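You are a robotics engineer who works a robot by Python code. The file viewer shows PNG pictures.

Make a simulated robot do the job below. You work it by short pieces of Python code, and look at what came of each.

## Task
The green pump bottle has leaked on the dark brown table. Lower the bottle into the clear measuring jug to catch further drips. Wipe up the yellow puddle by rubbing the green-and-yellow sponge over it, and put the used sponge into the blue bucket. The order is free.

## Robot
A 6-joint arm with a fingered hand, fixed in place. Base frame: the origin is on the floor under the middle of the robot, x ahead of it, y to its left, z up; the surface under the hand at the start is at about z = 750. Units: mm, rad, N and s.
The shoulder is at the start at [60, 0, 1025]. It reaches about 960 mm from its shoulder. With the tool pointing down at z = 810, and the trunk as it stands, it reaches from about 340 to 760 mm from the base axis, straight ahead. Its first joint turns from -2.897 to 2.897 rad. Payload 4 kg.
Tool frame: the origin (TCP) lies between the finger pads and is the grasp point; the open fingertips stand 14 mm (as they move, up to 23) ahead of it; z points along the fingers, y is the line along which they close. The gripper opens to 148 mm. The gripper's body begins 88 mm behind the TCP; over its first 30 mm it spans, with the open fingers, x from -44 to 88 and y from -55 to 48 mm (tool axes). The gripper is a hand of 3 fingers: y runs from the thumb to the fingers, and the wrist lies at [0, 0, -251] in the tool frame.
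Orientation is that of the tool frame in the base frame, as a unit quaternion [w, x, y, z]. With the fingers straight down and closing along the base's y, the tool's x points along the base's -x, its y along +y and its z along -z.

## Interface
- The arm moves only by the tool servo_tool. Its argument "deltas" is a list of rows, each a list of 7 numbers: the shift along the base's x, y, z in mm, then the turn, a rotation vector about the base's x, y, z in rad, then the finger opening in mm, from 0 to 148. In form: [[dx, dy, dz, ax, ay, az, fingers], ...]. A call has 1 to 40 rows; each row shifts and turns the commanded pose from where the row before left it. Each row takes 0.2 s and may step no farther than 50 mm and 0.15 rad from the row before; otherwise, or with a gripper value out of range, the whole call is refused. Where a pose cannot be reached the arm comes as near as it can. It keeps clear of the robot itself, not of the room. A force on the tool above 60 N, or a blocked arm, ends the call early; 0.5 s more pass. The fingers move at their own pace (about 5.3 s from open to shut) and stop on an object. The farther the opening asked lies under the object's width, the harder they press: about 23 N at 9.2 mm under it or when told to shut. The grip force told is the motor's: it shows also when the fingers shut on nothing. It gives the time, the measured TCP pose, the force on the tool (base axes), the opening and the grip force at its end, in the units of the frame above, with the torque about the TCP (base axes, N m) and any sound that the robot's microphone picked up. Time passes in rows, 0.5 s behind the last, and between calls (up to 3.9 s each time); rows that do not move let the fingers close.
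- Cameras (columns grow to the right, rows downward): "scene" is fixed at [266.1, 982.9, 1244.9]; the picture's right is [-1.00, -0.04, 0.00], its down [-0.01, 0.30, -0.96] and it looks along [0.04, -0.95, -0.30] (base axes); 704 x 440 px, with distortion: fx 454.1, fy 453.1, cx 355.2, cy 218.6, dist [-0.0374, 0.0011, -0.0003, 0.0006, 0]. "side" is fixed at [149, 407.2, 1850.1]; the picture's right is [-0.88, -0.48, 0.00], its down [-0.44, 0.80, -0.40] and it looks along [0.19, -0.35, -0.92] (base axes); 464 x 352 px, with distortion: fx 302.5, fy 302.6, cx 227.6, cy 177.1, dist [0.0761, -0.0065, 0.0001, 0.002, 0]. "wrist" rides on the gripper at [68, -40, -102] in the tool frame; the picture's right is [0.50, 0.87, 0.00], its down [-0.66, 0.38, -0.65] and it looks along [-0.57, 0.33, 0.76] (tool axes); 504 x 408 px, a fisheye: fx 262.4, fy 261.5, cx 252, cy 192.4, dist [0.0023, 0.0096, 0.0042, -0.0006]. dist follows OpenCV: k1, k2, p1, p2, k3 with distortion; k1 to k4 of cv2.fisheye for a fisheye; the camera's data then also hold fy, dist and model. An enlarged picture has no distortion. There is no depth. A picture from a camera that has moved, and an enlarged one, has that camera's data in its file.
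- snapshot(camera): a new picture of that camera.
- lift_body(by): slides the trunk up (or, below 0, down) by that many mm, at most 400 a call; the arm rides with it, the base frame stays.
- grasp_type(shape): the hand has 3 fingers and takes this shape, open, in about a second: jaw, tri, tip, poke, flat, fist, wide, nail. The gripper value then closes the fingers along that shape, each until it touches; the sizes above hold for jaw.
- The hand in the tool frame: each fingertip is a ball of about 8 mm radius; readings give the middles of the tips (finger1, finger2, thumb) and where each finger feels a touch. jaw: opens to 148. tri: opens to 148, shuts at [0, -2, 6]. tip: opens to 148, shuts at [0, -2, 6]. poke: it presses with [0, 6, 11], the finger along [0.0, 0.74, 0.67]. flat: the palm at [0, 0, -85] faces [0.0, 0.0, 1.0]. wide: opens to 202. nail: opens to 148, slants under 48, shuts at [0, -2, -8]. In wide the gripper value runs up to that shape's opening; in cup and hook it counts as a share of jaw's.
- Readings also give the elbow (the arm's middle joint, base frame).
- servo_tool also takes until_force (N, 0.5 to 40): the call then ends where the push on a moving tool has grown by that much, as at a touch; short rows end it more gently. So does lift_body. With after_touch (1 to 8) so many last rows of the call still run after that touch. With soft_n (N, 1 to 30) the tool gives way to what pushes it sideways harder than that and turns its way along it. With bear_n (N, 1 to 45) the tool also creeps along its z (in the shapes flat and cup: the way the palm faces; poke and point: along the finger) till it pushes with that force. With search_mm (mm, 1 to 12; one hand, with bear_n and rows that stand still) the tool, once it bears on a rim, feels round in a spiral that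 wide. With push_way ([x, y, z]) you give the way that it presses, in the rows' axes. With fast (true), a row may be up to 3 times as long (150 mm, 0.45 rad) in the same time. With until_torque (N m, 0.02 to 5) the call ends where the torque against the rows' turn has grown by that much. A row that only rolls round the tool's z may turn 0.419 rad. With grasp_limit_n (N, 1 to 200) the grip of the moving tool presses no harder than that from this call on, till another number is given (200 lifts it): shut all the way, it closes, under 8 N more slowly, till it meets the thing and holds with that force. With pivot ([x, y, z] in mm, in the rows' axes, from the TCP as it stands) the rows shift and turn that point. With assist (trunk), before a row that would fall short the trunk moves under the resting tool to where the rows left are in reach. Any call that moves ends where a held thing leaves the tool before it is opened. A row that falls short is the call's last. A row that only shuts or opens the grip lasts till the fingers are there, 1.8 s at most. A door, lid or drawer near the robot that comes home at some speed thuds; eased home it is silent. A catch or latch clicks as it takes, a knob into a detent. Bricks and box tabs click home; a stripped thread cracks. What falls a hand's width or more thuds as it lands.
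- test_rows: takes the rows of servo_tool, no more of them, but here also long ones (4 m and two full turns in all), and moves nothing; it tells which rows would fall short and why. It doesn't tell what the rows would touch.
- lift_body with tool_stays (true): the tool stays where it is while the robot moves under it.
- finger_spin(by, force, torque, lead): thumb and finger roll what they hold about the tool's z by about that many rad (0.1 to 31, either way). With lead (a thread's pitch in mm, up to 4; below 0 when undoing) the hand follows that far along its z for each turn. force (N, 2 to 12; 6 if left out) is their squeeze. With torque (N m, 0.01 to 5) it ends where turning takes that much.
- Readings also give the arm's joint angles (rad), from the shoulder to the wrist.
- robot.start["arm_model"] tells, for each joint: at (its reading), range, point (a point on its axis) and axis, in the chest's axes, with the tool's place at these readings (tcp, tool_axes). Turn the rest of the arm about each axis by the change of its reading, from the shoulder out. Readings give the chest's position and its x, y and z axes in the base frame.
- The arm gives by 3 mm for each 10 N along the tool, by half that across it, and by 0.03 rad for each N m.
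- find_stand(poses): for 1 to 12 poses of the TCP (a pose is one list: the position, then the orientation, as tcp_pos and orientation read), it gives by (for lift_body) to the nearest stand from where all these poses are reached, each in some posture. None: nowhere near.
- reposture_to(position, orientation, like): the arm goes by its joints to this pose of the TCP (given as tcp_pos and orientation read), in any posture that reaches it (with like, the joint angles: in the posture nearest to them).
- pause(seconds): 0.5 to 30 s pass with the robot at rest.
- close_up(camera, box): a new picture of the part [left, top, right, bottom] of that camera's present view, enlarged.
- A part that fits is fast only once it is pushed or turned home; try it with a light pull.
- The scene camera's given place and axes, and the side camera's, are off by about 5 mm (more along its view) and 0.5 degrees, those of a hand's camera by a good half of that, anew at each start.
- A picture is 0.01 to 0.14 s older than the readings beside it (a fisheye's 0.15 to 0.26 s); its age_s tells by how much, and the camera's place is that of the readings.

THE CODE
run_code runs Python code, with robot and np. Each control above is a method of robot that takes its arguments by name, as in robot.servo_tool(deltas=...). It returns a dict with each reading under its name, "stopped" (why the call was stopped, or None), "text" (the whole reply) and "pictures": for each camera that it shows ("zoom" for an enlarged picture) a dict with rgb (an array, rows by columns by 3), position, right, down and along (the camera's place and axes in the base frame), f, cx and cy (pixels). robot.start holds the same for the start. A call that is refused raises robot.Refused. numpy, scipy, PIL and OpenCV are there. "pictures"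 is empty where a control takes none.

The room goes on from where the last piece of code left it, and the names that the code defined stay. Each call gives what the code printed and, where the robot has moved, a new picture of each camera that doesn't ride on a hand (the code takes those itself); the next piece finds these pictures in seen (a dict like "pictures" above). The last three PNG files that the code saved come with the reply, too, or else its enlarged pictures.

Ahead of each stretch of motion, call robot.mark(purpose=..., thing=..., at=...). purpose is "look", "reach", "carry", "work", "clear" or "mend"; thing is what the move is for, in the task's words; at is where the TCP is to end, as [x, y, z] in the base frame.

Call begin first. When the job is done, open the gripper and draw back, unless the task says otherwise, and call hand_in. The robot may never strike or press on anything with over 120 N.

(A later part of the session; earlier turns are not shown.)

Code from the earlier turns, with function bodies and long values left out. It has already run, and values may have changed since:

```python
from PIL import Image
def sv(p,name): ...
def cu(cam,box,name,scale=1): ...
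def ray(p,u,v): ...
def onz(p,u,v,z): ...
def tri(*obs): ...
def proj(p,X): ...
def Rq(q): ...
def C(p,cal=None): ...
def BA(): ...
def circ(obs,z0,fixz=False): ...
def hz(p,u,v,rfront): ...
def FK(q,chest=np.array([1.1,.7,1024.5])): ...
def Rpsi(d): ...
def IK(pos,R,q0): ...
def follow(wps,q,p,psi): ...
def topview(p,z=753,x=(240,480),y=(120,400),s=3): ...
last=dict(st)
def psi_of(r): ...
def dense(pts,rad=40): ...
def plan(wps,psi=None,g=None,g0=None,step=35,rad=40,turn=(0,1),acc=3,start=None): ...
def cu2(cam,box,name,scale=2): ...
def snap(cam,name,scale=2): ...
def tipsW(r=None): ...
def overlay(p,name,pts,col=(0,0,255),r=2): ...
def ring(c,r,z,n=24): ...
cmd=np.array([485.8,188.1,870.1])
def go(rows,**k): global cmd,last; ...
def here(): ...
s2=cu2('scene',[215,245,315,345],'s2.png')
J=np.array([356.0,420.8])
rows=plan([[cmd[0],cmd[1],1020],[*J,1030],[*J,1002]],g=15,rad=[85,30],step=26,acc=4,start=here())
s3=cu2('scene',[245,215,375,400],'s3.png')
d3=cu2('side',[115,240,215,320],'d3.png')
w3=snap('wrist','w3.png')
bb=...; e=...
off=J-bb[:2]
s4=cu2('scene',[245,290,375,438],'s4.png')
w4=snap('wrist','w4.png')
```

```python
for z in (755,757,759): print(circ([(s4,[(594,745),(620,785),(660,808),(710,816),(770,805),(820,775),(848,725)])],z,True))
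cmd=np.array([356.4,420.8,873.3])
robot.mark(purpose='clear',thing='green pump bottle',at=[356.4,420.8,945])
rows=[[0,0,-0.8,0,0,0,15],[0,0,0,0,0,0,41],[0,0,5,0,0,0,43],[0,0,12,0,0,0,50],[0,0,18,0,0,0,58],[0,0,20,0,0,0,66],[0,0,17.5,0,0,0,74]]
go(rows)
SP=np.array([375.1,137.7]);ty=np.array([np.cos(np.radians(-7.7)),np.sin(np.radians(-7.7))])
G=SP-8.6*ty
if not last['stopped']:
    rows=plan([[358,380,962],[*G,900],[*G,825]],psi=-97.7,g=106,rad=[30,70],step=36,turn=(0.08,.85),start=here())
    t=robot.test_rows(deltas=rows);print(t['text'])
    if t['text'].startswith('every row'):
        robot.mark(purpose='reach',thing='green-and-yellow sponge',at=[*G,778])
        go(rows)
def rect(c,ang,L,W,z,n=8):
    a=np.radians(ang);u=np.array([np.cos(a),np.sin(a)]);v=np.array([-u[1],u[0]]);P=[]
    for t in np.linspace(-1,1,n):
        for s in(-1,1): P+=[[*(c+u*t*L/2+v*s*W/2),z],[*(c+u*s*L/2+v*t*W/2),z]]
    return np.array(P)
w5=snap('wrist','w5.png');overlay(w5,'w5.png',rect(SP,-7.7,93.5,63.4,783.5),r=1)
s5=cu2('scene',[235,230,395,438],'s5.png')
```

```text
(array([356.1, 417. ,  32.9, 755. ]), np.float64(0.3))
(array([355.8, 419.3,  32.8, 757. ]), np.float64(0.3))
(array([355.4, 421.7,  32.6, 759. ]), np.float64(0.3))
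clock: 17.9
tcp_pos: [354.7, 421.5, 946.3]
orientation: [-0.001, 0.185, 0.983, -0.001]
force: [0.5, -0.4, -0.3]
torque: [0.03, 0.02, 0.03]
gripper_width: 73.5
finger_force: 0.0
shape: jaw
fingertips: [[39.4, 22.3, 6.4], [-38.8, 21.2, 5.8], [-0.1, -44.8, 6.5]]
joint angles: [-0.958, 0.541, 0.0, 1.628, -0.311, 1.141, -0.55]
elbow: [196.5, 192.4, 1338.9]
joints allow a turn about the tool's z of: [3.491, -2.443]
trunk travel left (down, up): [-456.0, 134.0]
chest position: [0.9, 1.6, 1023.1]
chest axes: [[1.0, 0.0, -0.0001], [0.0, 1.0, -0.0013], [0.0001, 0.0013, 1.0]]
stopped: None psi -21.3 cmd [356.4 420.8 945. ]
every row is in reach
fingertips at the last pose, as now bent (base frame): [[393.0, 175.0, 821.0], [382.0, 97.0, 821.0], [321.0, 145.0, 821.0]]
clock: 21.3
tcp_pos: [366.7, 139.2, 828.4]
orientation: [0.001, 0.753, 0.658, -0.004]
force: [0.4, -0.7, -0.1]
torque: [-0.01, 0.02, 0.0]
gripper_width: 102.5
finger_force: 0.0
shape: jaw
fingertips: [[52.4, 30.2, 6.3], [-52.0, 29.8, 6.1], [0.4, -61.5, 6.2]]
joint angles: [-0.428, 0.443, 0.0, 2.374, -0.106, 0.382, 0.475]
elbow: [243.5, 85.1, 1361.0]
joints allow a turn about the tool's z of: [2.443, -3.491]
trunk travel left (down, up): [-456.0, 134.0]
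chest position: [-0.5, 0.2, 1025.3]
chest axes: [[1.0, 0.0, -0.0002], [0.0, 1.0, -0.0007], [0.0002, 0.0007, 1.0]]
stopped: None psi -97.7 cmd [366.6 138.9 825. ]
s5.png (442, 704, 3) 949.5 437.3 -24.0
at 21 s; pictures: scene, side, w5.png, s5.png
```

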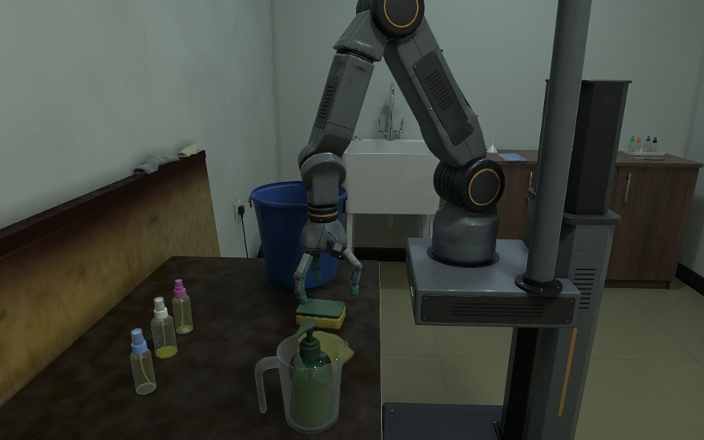

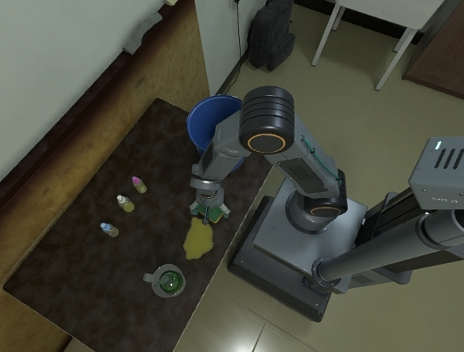

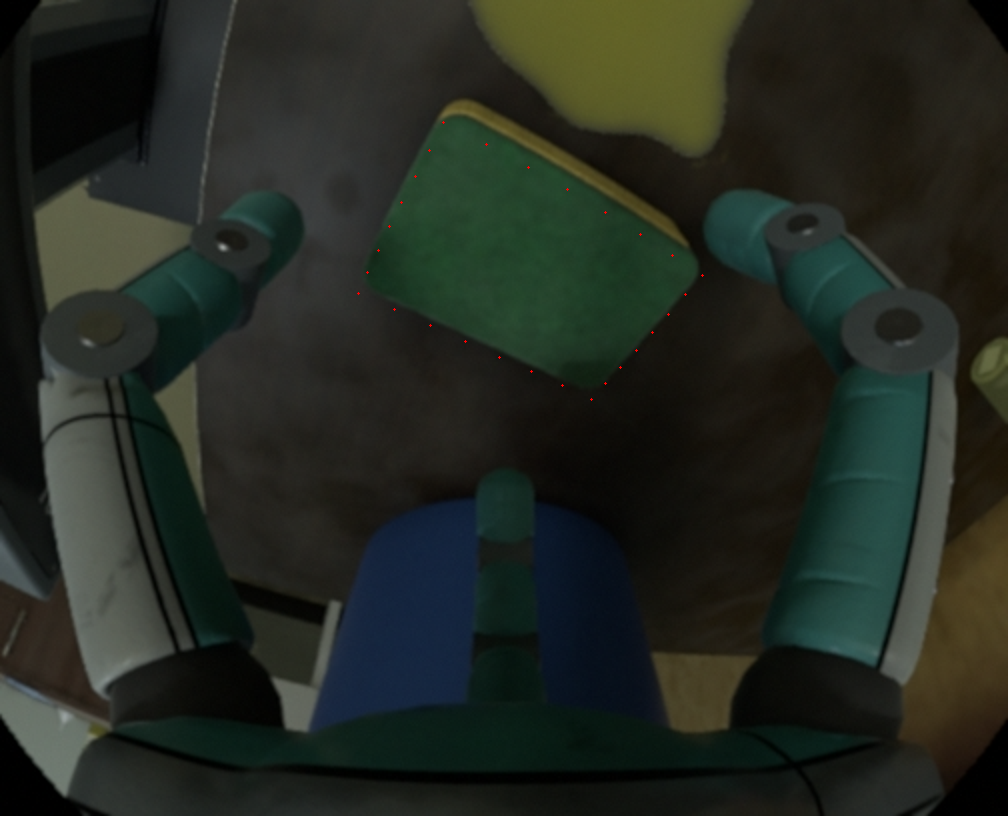

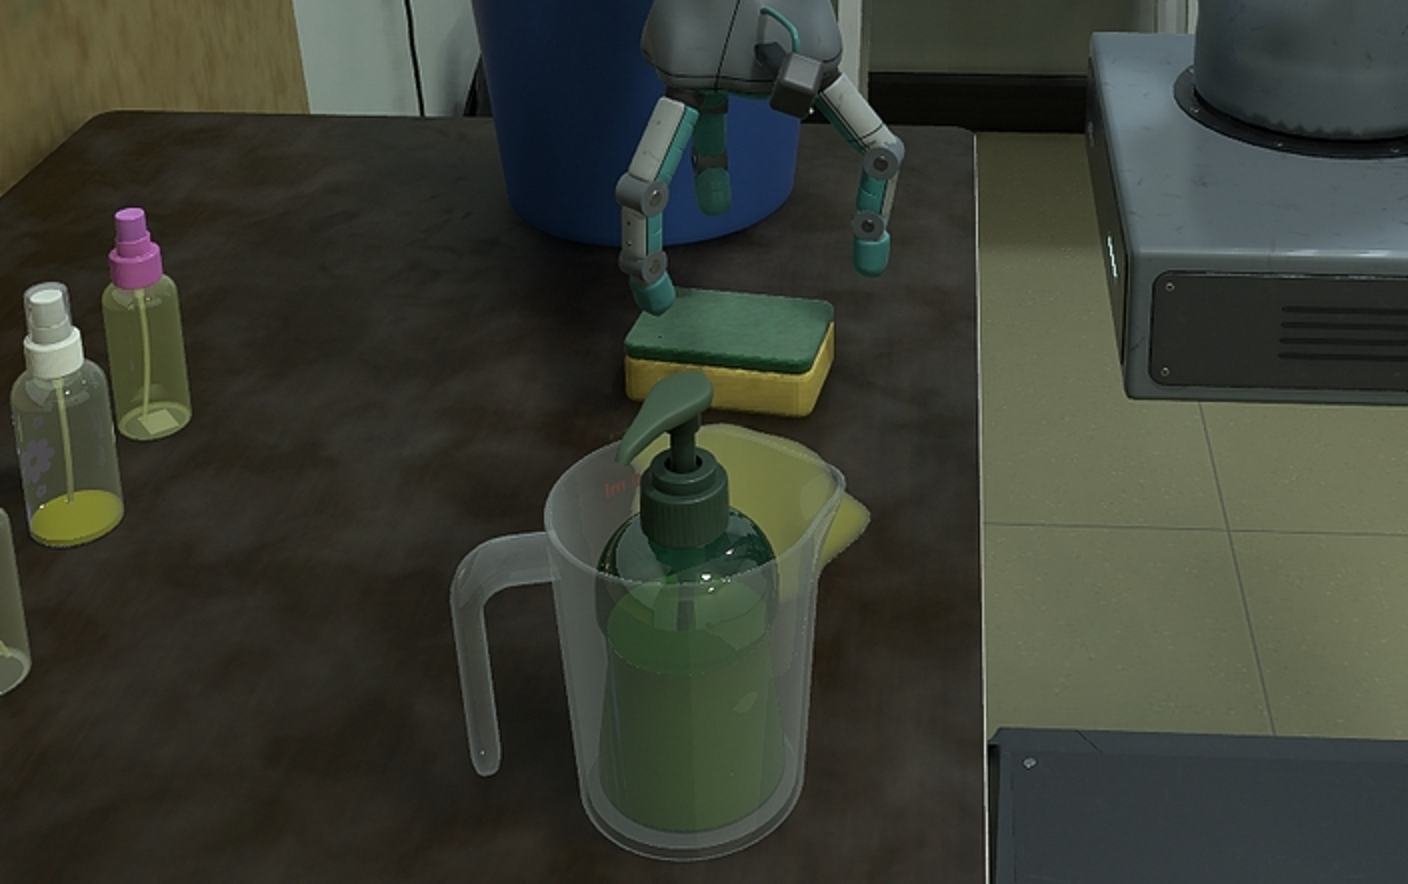

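```python
G2=G+[-0.5,1.3]
go(plan([[*G2,776.5]],g=94,g0=104,step=16,acc=2,start=here()))
if not last['stopped']:
    go([[0,0,0,0,0,0,62],[0,0,0,0,0,0,62],[0,0,0,0,0,0,62]])
w6=snap('wrist','w6.png')
s6=cu2('scene',[275,270,375,345],'s6.png')
```

```text
clock: 22.8
tcp_pos: [367.1, 140.8, 779.6]
orientation: [0.001, 0.753, 0.658, -0.004]
force: [0.4, -0.4, -0.7]
torque: [-0.01, 0.03, -0.01]
gripper_width: 93.6
finger_force: 0.1
shape: jaw
fingertips: [[46.9, 26.5, 6.0], [-47.5, 26.9, 6.2], [0.1, -55.3, 7.0]]
joint angles: [-0.433, 0.583, 0.0, 2.384, -0.07, 0.208, 0.532]
elbow: [281.7, 105.5, 1332.8]
joints allow a turn about the tool's z of: [2.443, -3.491]
trunk travel left (down, up): [-456.0, 134.0]
chest position: [-0.4, 0.2, 1025.3]
chest axes: [[1.0, 0.0, -0.0003], [0.0, 1.0, -0.0008], [0.0003, 0.0008, 1.0]]
stopped: None psi -97.7 cmd [366.1 140.2 776.5]
clock: 24.5
tcp_pos: [365.9, 141.5, 780.1]
orientation: [0.001, 0.752, 0.659, -0.003]
force: [-1.4, 0.1, 2.5]
mean force: [0.22, -0.18, 0.96]
torque: [-0.02, 0.0, 0.01]
gripper_width: 47.6
finger_force: 1.3
shape: jaw
fingertips: [[28.3, 16.0, 5.9], [-28.6, 16.1, 6.4], [-0.3, -32.0, 5.4]]
joint angles: [-0.433, 0.581, 0.0, 2.386, -0.07, 0.208, 0.532]
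elbow: [283.2, 102.9, 1332.6]
joints allow a turn about the tool's z of: [2.443, -3.491]
trunk travel left (down, up): [-456.0, 134.0]
chest position: [-0.5, 0.2, 1025.3]
chest axes: [[1.0, 0.0, -0.0002], [0.0, 1.0, -0.0007], [0.0002, 0.0007, 1.0]]
stopped: None psi -97.5 cmd [366.1 140.2 776.5]
s6.png (442, 704, 3) 2648.9 529.0 -300.7
at 25 s; pictures: scene, side, w6.png, s6.png
```

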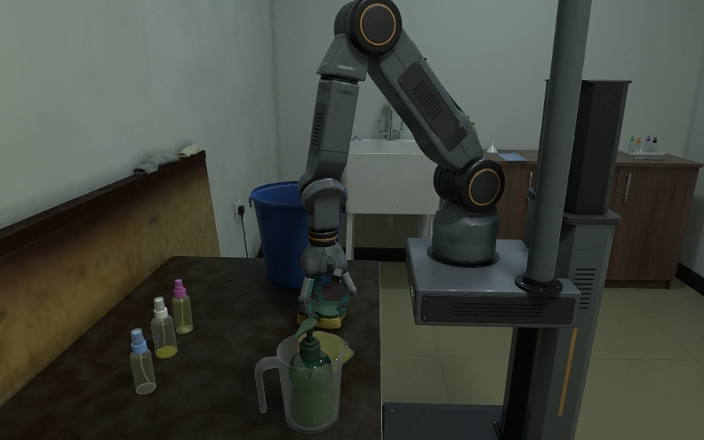

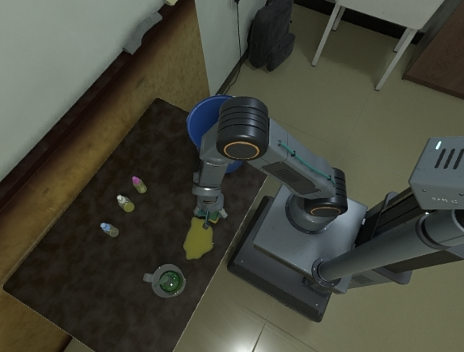

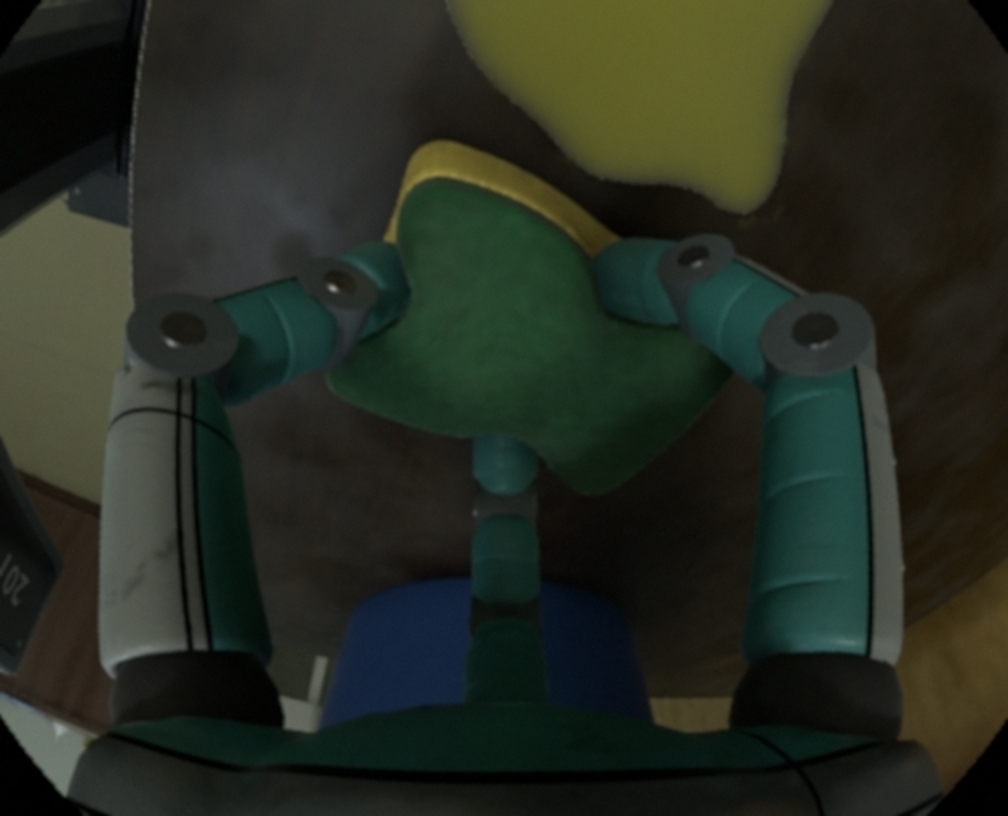

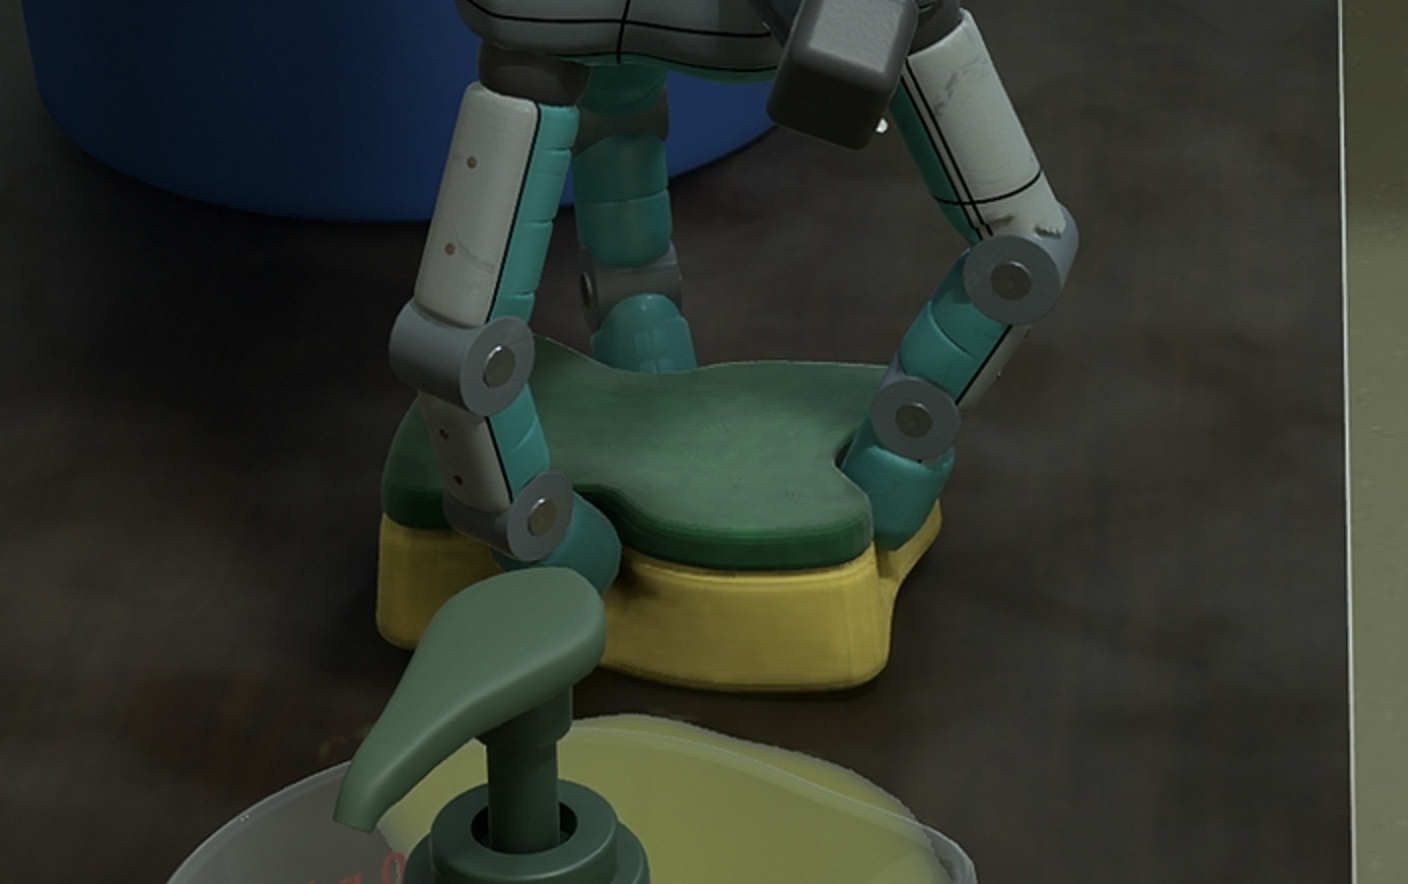

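```python
r=robot.pause(seconds=0.5);print(r['text'])
w6=snap('wrist','w6.png')
```

```text
clock: 25.0
tcp_pos: [365.9, 141.5, 779.8]
orientation: [0.001, 0.752, 0.659, -0.003]
force: [-0.4, 0.4, 1.2]
mean force: [-0.65, 0.14, 1.56]
torque: [0.0, 0.02, 0.03]
gripper_width: 51.1
finger_force: 0.6
shape: jaw
fingertips: [[30.1, 17.2, 5.9], [-30.0, 18.2, 6.5], [0.2, -34.4, 5.2]]
joint angles: [-0.433, 0.581, 0.0, 2.386, -0.07, 0.208, 0.531]
elbow: [283.2, 102.9, 1332.6]
trunk travel left (down, up): [-456.0, 134.0]
chest position: [-0.5, 0.2, 1025.3]
chest axes: [[1.0, 0.0, -0.0002], [0.0, 1.0, -0.0008], [0.0002, 0.0008, 1.0]]
at 25 s; pictures: scene, side, w6.png
```

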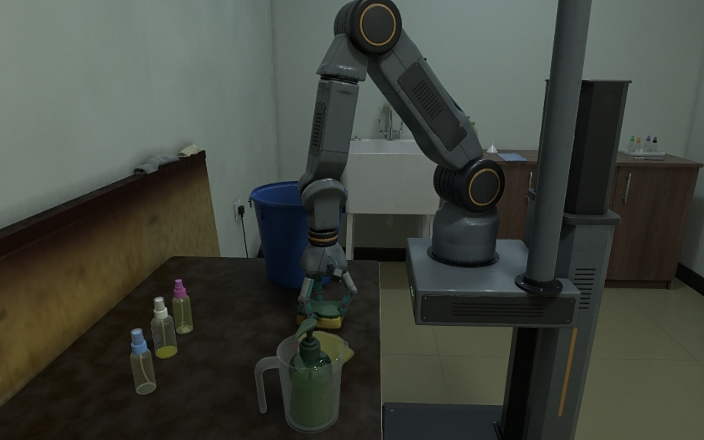

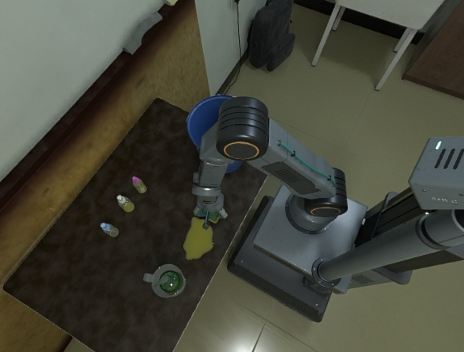

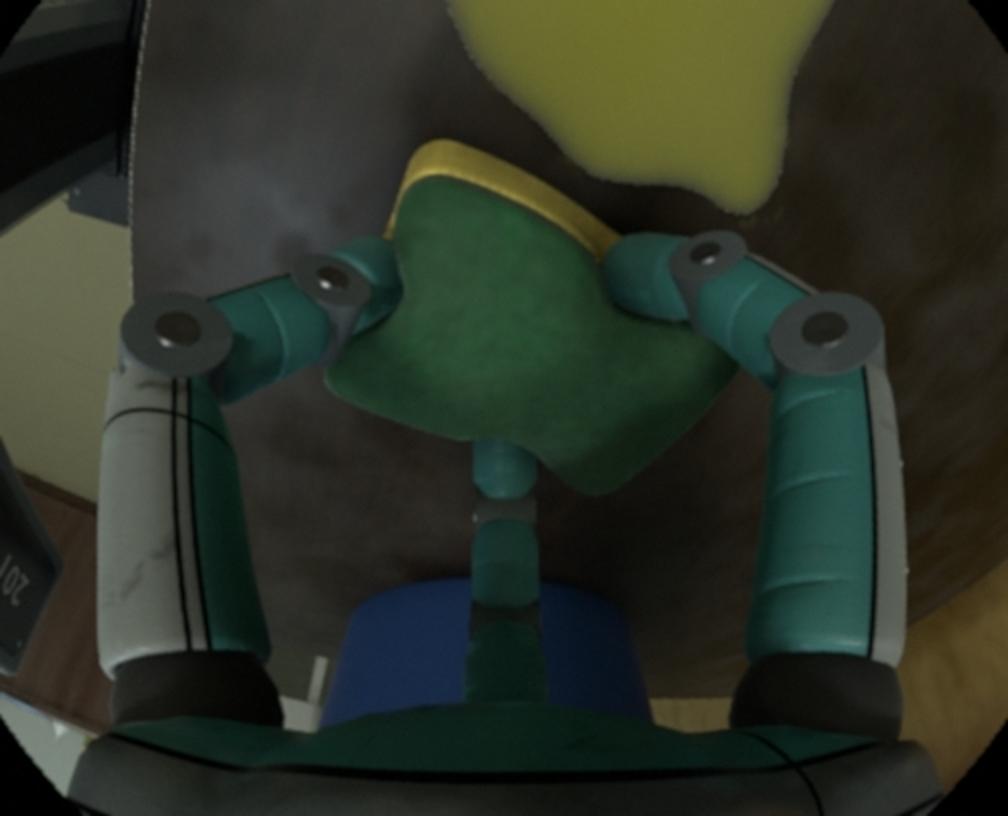

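```python
GS=40
go([[0,0,0,0,0,0,GS]]*3)
w6=snap('wrist','w6.png')
s6=cu2('scene',[275,270,375,345],'s6.png')
```

```text
clock: 26.5
tcp_pos: [366.0, 141.5, 780.5]
orientation: [0.001, 0.752, 0.659, -0.003]
force: [0.6, 0.2, 2.7]
mean force: [-0.07, 0.02, 2.89]
torque: [-0.02, 0.0, 0.01]
gripper_width: 39.7
finger_force: 1.3
shape: jaw
fingertips: [[25.5, 15.6, 6.7], [-26.2, 14.7, 7.4], [0.5, -28.9, 5.8]]
joint angles: [-0.433, 0.579, 0.0, 2.386, -0.07, 0.208, 0.532]
elbow: [283.3, 101.6, 1332.7]
joints allow a turn about the tool's z of: [2.443, -3.491]
trunk travel left (down, up): [-456.0, 134.0]
chest position: [-0.5, 0.1, 1025.3]
chest axes: [[1.0, 0.0, -0.0002], [0.0, 1.0, -0.0007], [0.0002, 0.0007, 1.0]]
stopped: None psi -97.5 cmd [366.1 140.2 776.5]
s6.png (442, 704, 3) 2648.9 529.0 -300.7
at 27 s; pictures: scene, side, w6.png, s6.png
```

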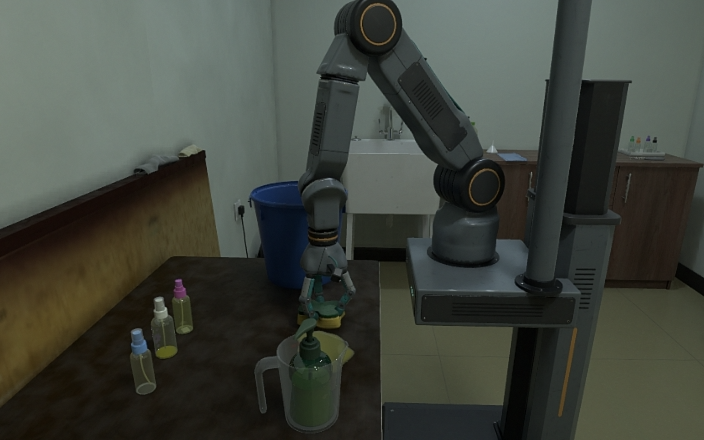

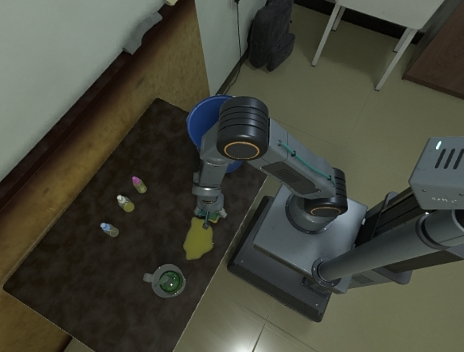

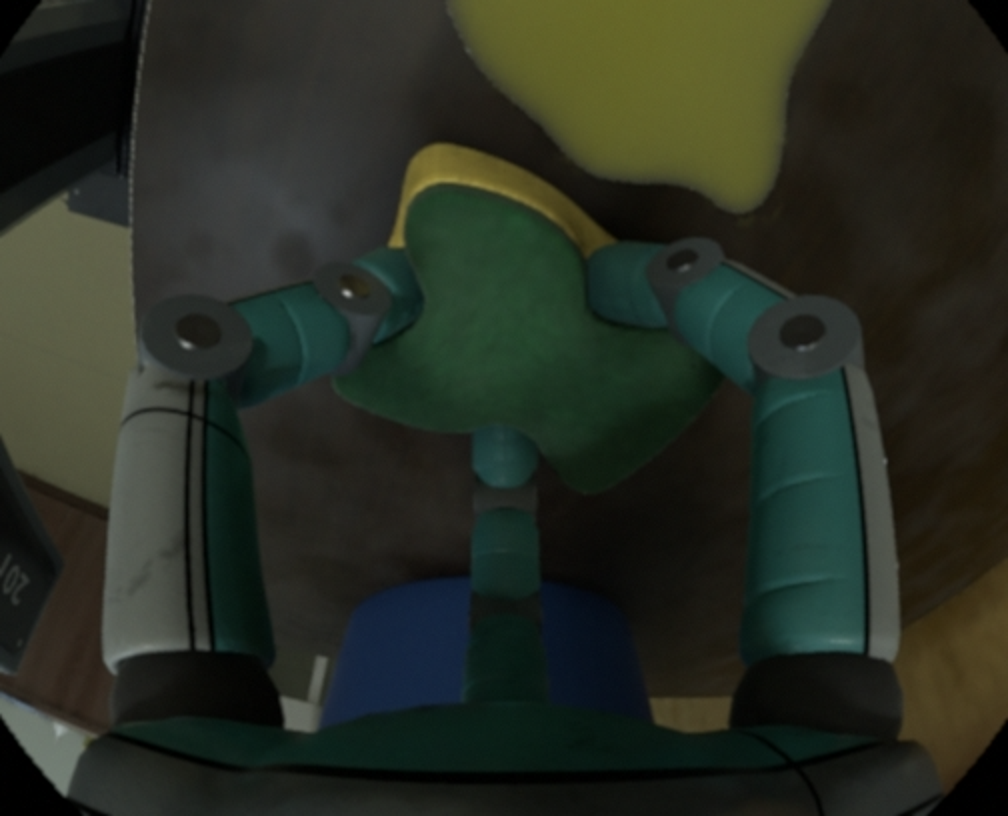

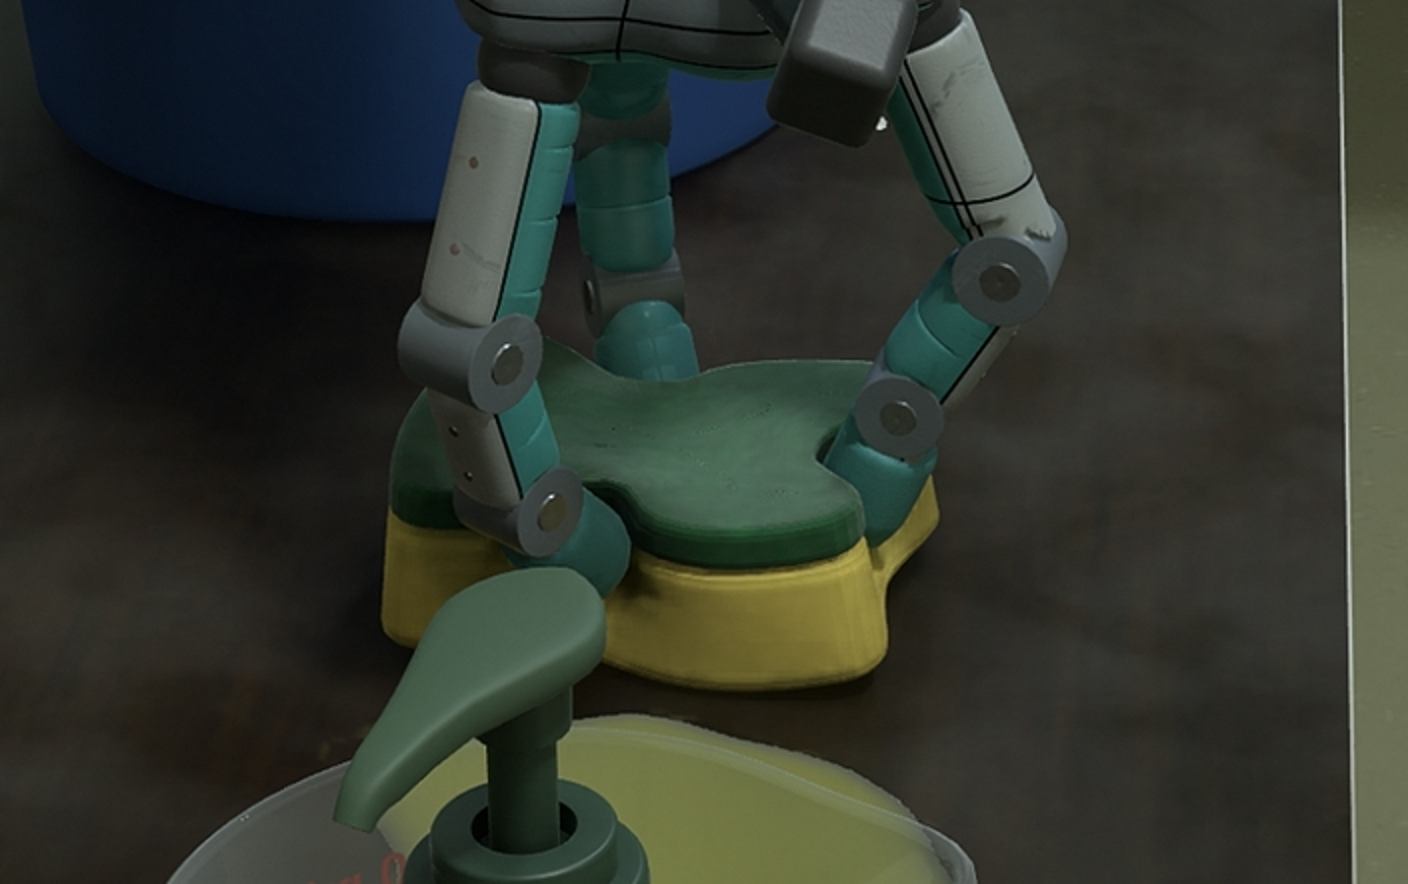

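```python
robot.mark(purpose='carry',thing='green-and-yellow sponge',at=[432,206,778])
rows=plan([[cmd[0],cmd[1],806],[432,206,806],[432,206,787]],psi=0,g=GS,rad=18,step=20,turn=(0.1,.95),acc=2,start=here())
t=robot.test_rows(deltas=rows);print(len(rows),t['text'])
if t['text'].startswith('every row'):
    go(rows)
    if not last['stopped']:
        go([[0,0,-2,0,0,0,GS]]*7,until_force=4)
w7=snap('wrist','w7.png')
s7=cu2('scene',[240,275,360,365],'s7.png')
```

```text
16 every row is in reach
fingertips at the last pose, as now bent (base frame): [[405.0, 221.0, 782.0], [457.0, 221.0, 782.0], [431.0, 177.0, 783.0]]
clock: 30.3
tcp_pos: [431.5, 206.6, 788.7]
orientation: [0.0, 0.002, 1.0, 0.0]
force: [0.1, -0.1, 0.1]
torque: [-0.02, 0.0, 0.03]
gripper_width: 40.4
finger_force: 0.8
shape: jaw
fingertips: [[28.6, 16.3, 6.8], [-28.0, 17.3, 6.8], [0.2, -30.1, 7.1]]
joint angles: [-0.506, 0.653, 0.0, 2.087, -0.115, 0.463, -1.178]
elbow: [295.5, 130.9, 1316.8]
joints allow a turn about the tool's z of: [4.189, -1.745]
trunk travel left (down, up): [-456.0, 134.0]
chest position: [-0.3, 0.3, 1025.3]
chest axes: [[1.0, 0.0, -0.0004], [0.0, 1.0, -0.0009], [0.0004, 0.0009, 1.0]]
stopped: None psi -0.2 cmd [432. 206. 787.]
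clock: 32.3
tcp_pos: [431.5, 206.5, 781.1]
orientation: [0.001, 0.004, 1.0, 0.001]
force: [-0.2, -0.7, 2.4]
torque: [0.02, 0.02, 0.02]
gripper_width: 40.7
finger_force: 1.6
shape: jaw
fingertips: [[28.1, 16.2, 6.9], [-28.8, 15.9, 6.8], [0.2, -30.1, 7.1]]
joint angles: [-0.506, 0.674, 0.0, 2.091, -0.106, 0.435, -1.171]
elbow: [300.0, 131.3, 1309.3]
joints allow a turn about the tool's z of: [4.189, -1.745]
trunk travel left (down, up): [-456.0, 134.0]
chest position: [-0.4, 0.3, 1025.3]
chest axes: [[1.0, 0.0, -0.0003], [0.0, 1.0, -0.0008], [0.0003, 0.0008, 1.0]]
stopped in row 7: the force on the tool changed by as much as was asked; the commanded pose now lies on the row's line, as far along as the tool got
stopped: stopped in row 7: the force on the tool changed by as much as was asked; the commanded pose now lies on the row's line, as far along as the tool got psi -0.5 cmd [431.5 206.5 781.1]
s7.png (442, 704, 3) 2198.9 621.3 -274.1
at 32 s; pictures: scene, side, w7.png, s7.png
```

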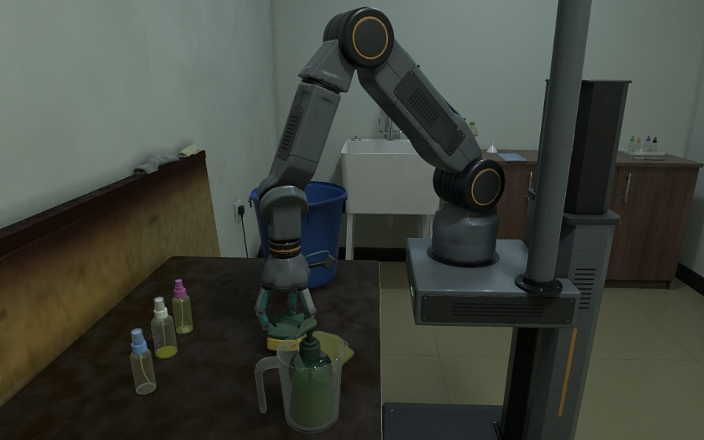

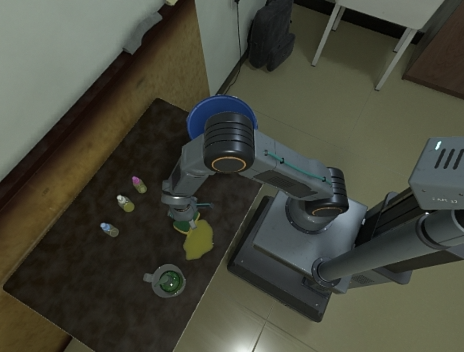

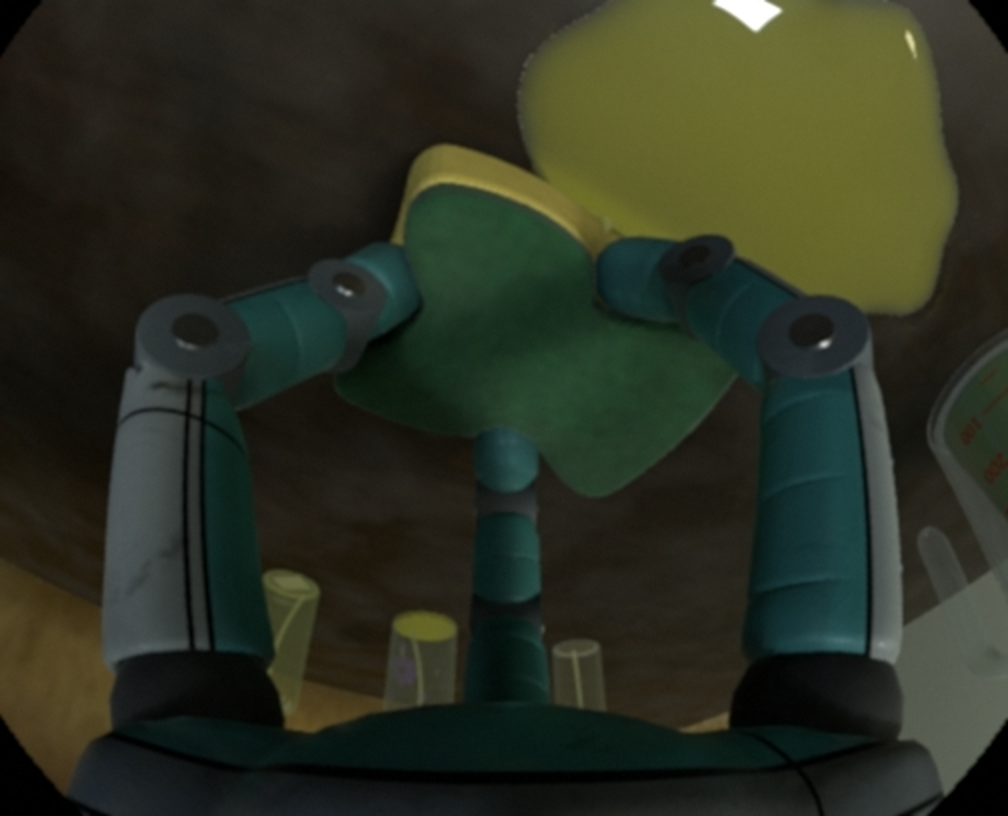

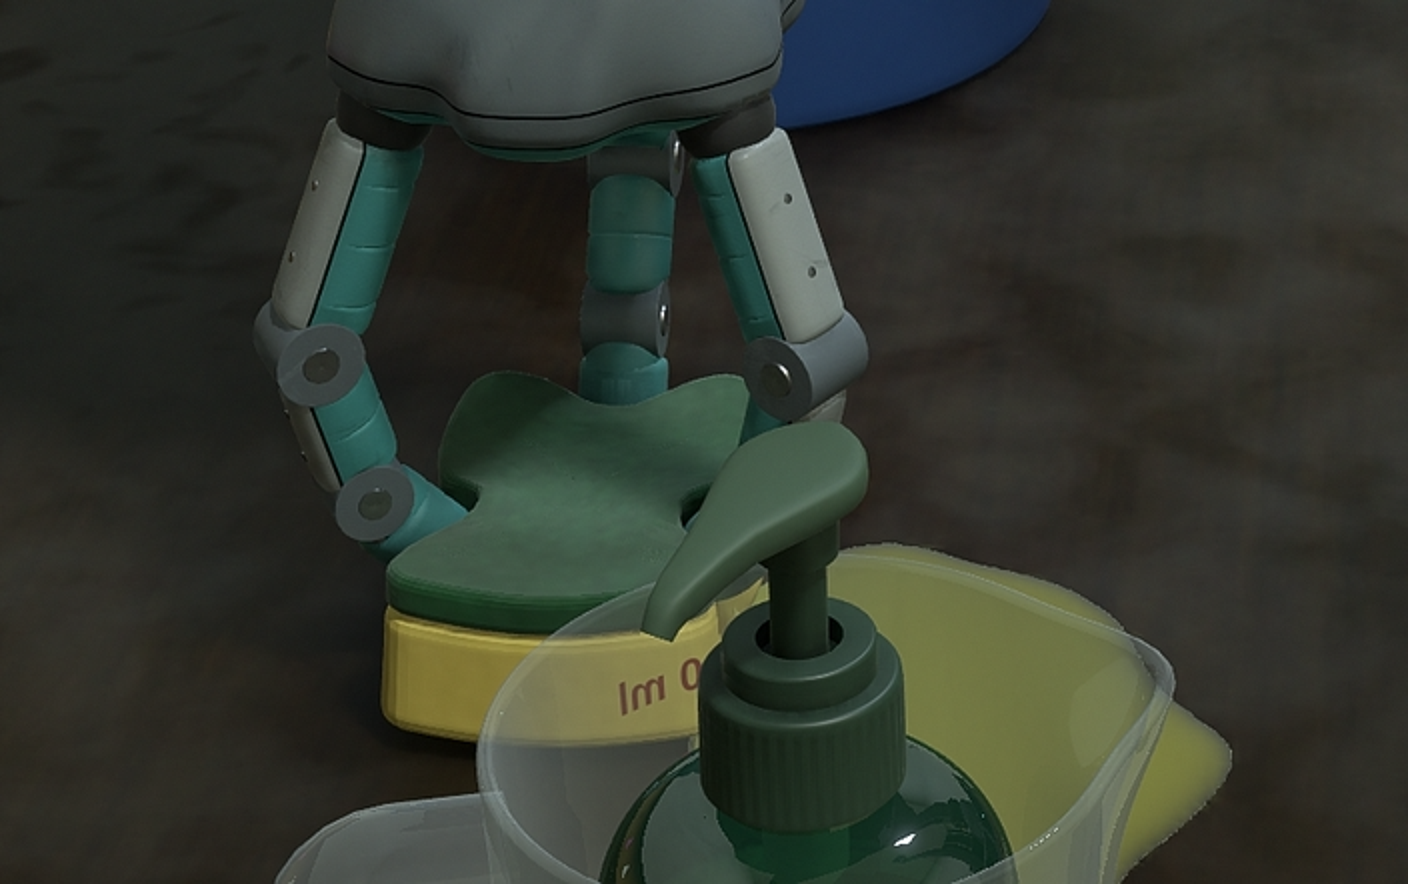

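```python
robot.mark(purpose='work',thing='yellow puddle',at=[322,208,779])
rows=plan([[322,208,cmd[2]]],g=GS,step=8,acc=2,start=here())
t=robot.test_rows(deltas=rows);print(len(rows),t['text'])
if t['text'].startswith('every row'):
    go(rows,bear_n=4)
w8=snap('wrist','w8.png')
s8=cu2('scene',[265,285,385,385],'s8.png')
dp=cu2('side',[165,200,235,280],'dp.png',1)
import os;os.remove('dp.png')
im,raw,X,Y=topview(dp);Image.fromarray(im).save('top.png')
```

```text
15 every row is in reach
fingertips at the last pose, as now bent (base frame): [[294.0, 224.0, 773.0], [350.0, 223.0, 772.0], [321.0, 177.0, 772.0]]
clock: 36.0
tcp_pos: [320.8, 208.2, 780.3]
orientation: [0.0, 0.003, 1.0, 0.001]
force: [2.5, -0.4, 3.4]
torque: [-0.03, -0.08, -0.01]
gripper_width: 40.6
finger_force: 2.6
shape: jaw
fingertips: [[24.8, 15.0, 7.6], [-28.8, 15.9, 6.8], [-0.1, -29.0, 6.1]]
joint angles: [-0.668, 0.579, 0.0, 2.396, -0.037, 0.19, -0.956]
elbow: [253.4, 152.7, 1331.9]
joints allow a turn about the tool's z of: [4.014, -2.094]
trunk travel left (down, up): [-456.0, 134.0]
chest position: [-0.5, 0.3, 1025.3]
chest axes: [[1.0, 0.0, -0.0002], [0.0, 1.0, -0.0008], [0.0002, 0.0008, 1.0]]
stopped: None psi -0.3 cmd [320.8 208.2 780.3]
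s8.png (442, 704, 3) 1977.8 484.7 -290.3
dp.png (354, 464, 3) 1355.8 355.4 -102.6
at 36 s; pictures: scene, side, w8.png, s8.png, top.png
```

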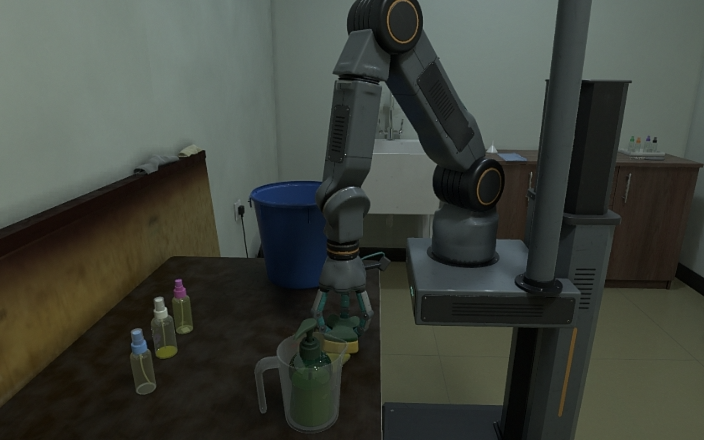

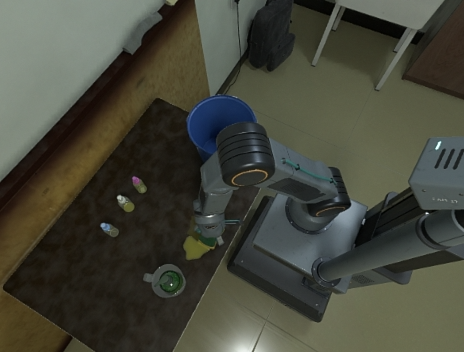

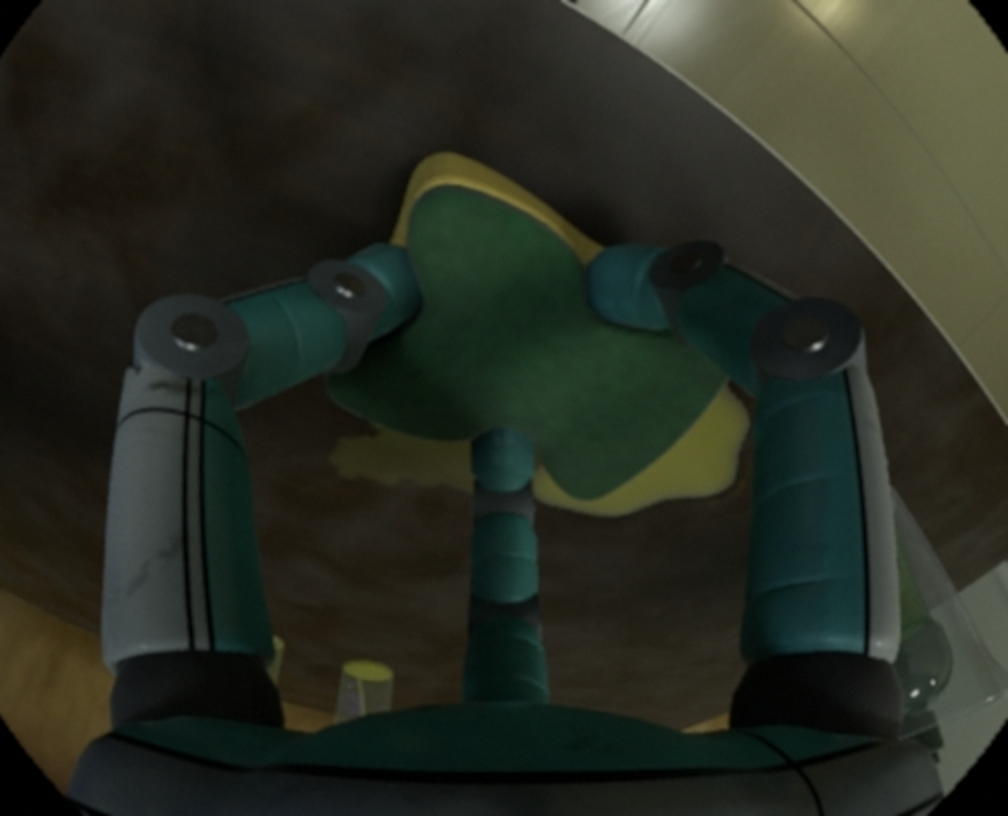

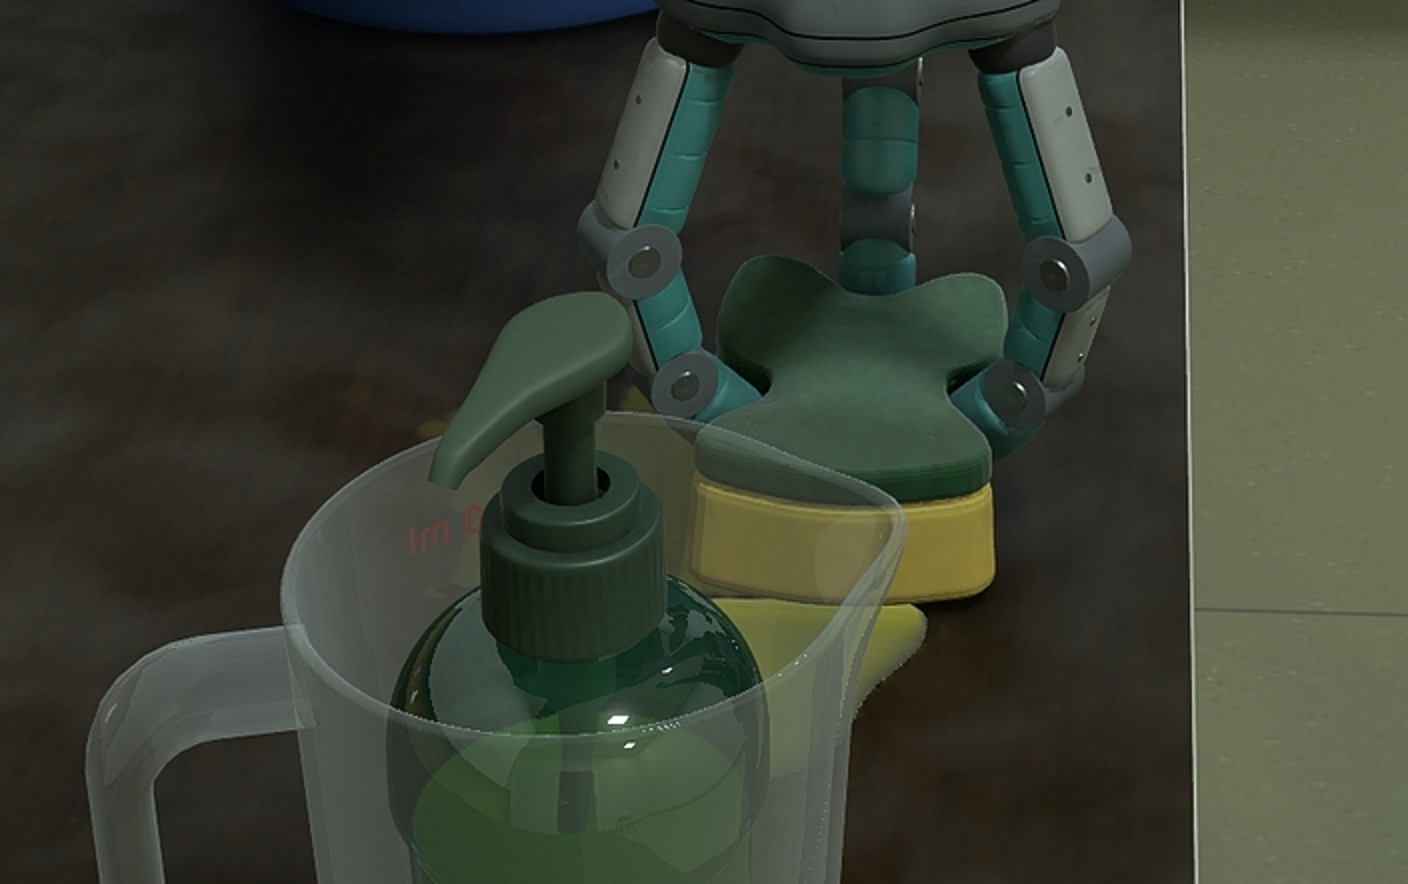

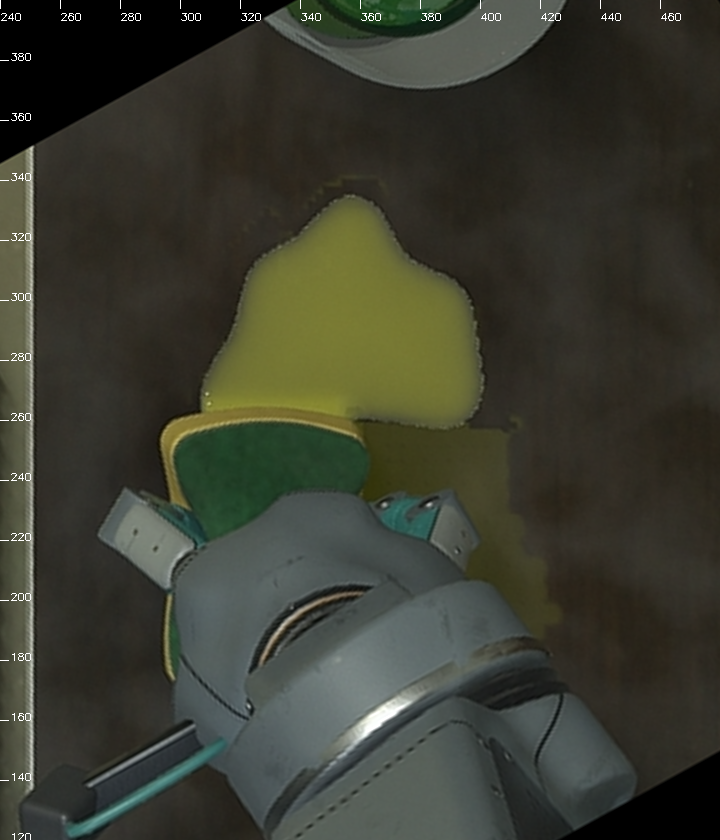

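```python
def wipe(pts,step,n,rad=18):
    robot.mark(purpose='work',thing='yellow puddle',at=[*pts[-1],779])
    rows=plan([[x,y,cmd[2]] for x,y in pts],g=GS,step=step,acc=2,rad=rad,start=here())
    print(len(rows));assert len(rows)<=40
    t=robot.test_rows(deltas=rows);print(t['text'])
    if t['text'].startswith('every row'): go(rows,bear_n=n)
def look():
    global dp,w8,s8,raw
    dp=cu2('side',[165,200,235,280],'dp.png',1);os.remove('dp.png')
    w8=snap('wrist','w8.png')
    s8=cu2('scene',[250,285,385,385],'s8.png')
    im,raw,X,Y=topview(dp);Image.fromarray(im).save('top.png')
wipe([(315,297),(418,297),(422,250),(312,250)],10,6)
look()
```

```text
34
every row is in reach
fingertips at the last pose, as now bent (base frame): [[289.0, 265.0, 772.0], [342.0, 265.0, 771.0], [313.0, 221.0, 772.0]]
clock: 43.5
tcp_pos: [314.0, 249.6, 777.0]
orientation: [-0.001, 0.004, 1.0, 0.001]
force: [3.2, 0.5, 5.2]
torque: [0.0, -0.08, -0.06]
gripper_width: 41.2
finger_force: 3.0
shape: jaw
fingertips: [[26.4, 16.2, 6.7], [-29.1, 15.9, 7.1], [0.1, -29.6, 6.4]]
joint angles: [-0.773, 0.607, 0.0, 2.328, -0.051, 0.236, -0.859]
elbow: [242.8, 177.5, 1323.7]
joints allow a turn about the tool's z of: [3.84, -2.094]
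trunk travel left (down, up): [-456.0, 134.0]
chest position: [-0.5, 0.3, 1025.3]
chest axes: [[1.0, 0.0, -0.0002], [0.0, 1.0, -0.0009], [0.0002, 0.0009, 1.0]]
stopped: None psi -0.5 cmd [314.  249.6 777. ]
dp.png (354, 464, 3) 1355.8 355.4 -102.6
s8.png (442, 704, 3) 1976.2 517.7 -290.0
at 44 s; pictures: scene, side, w8.png, s8.png, top.png
```

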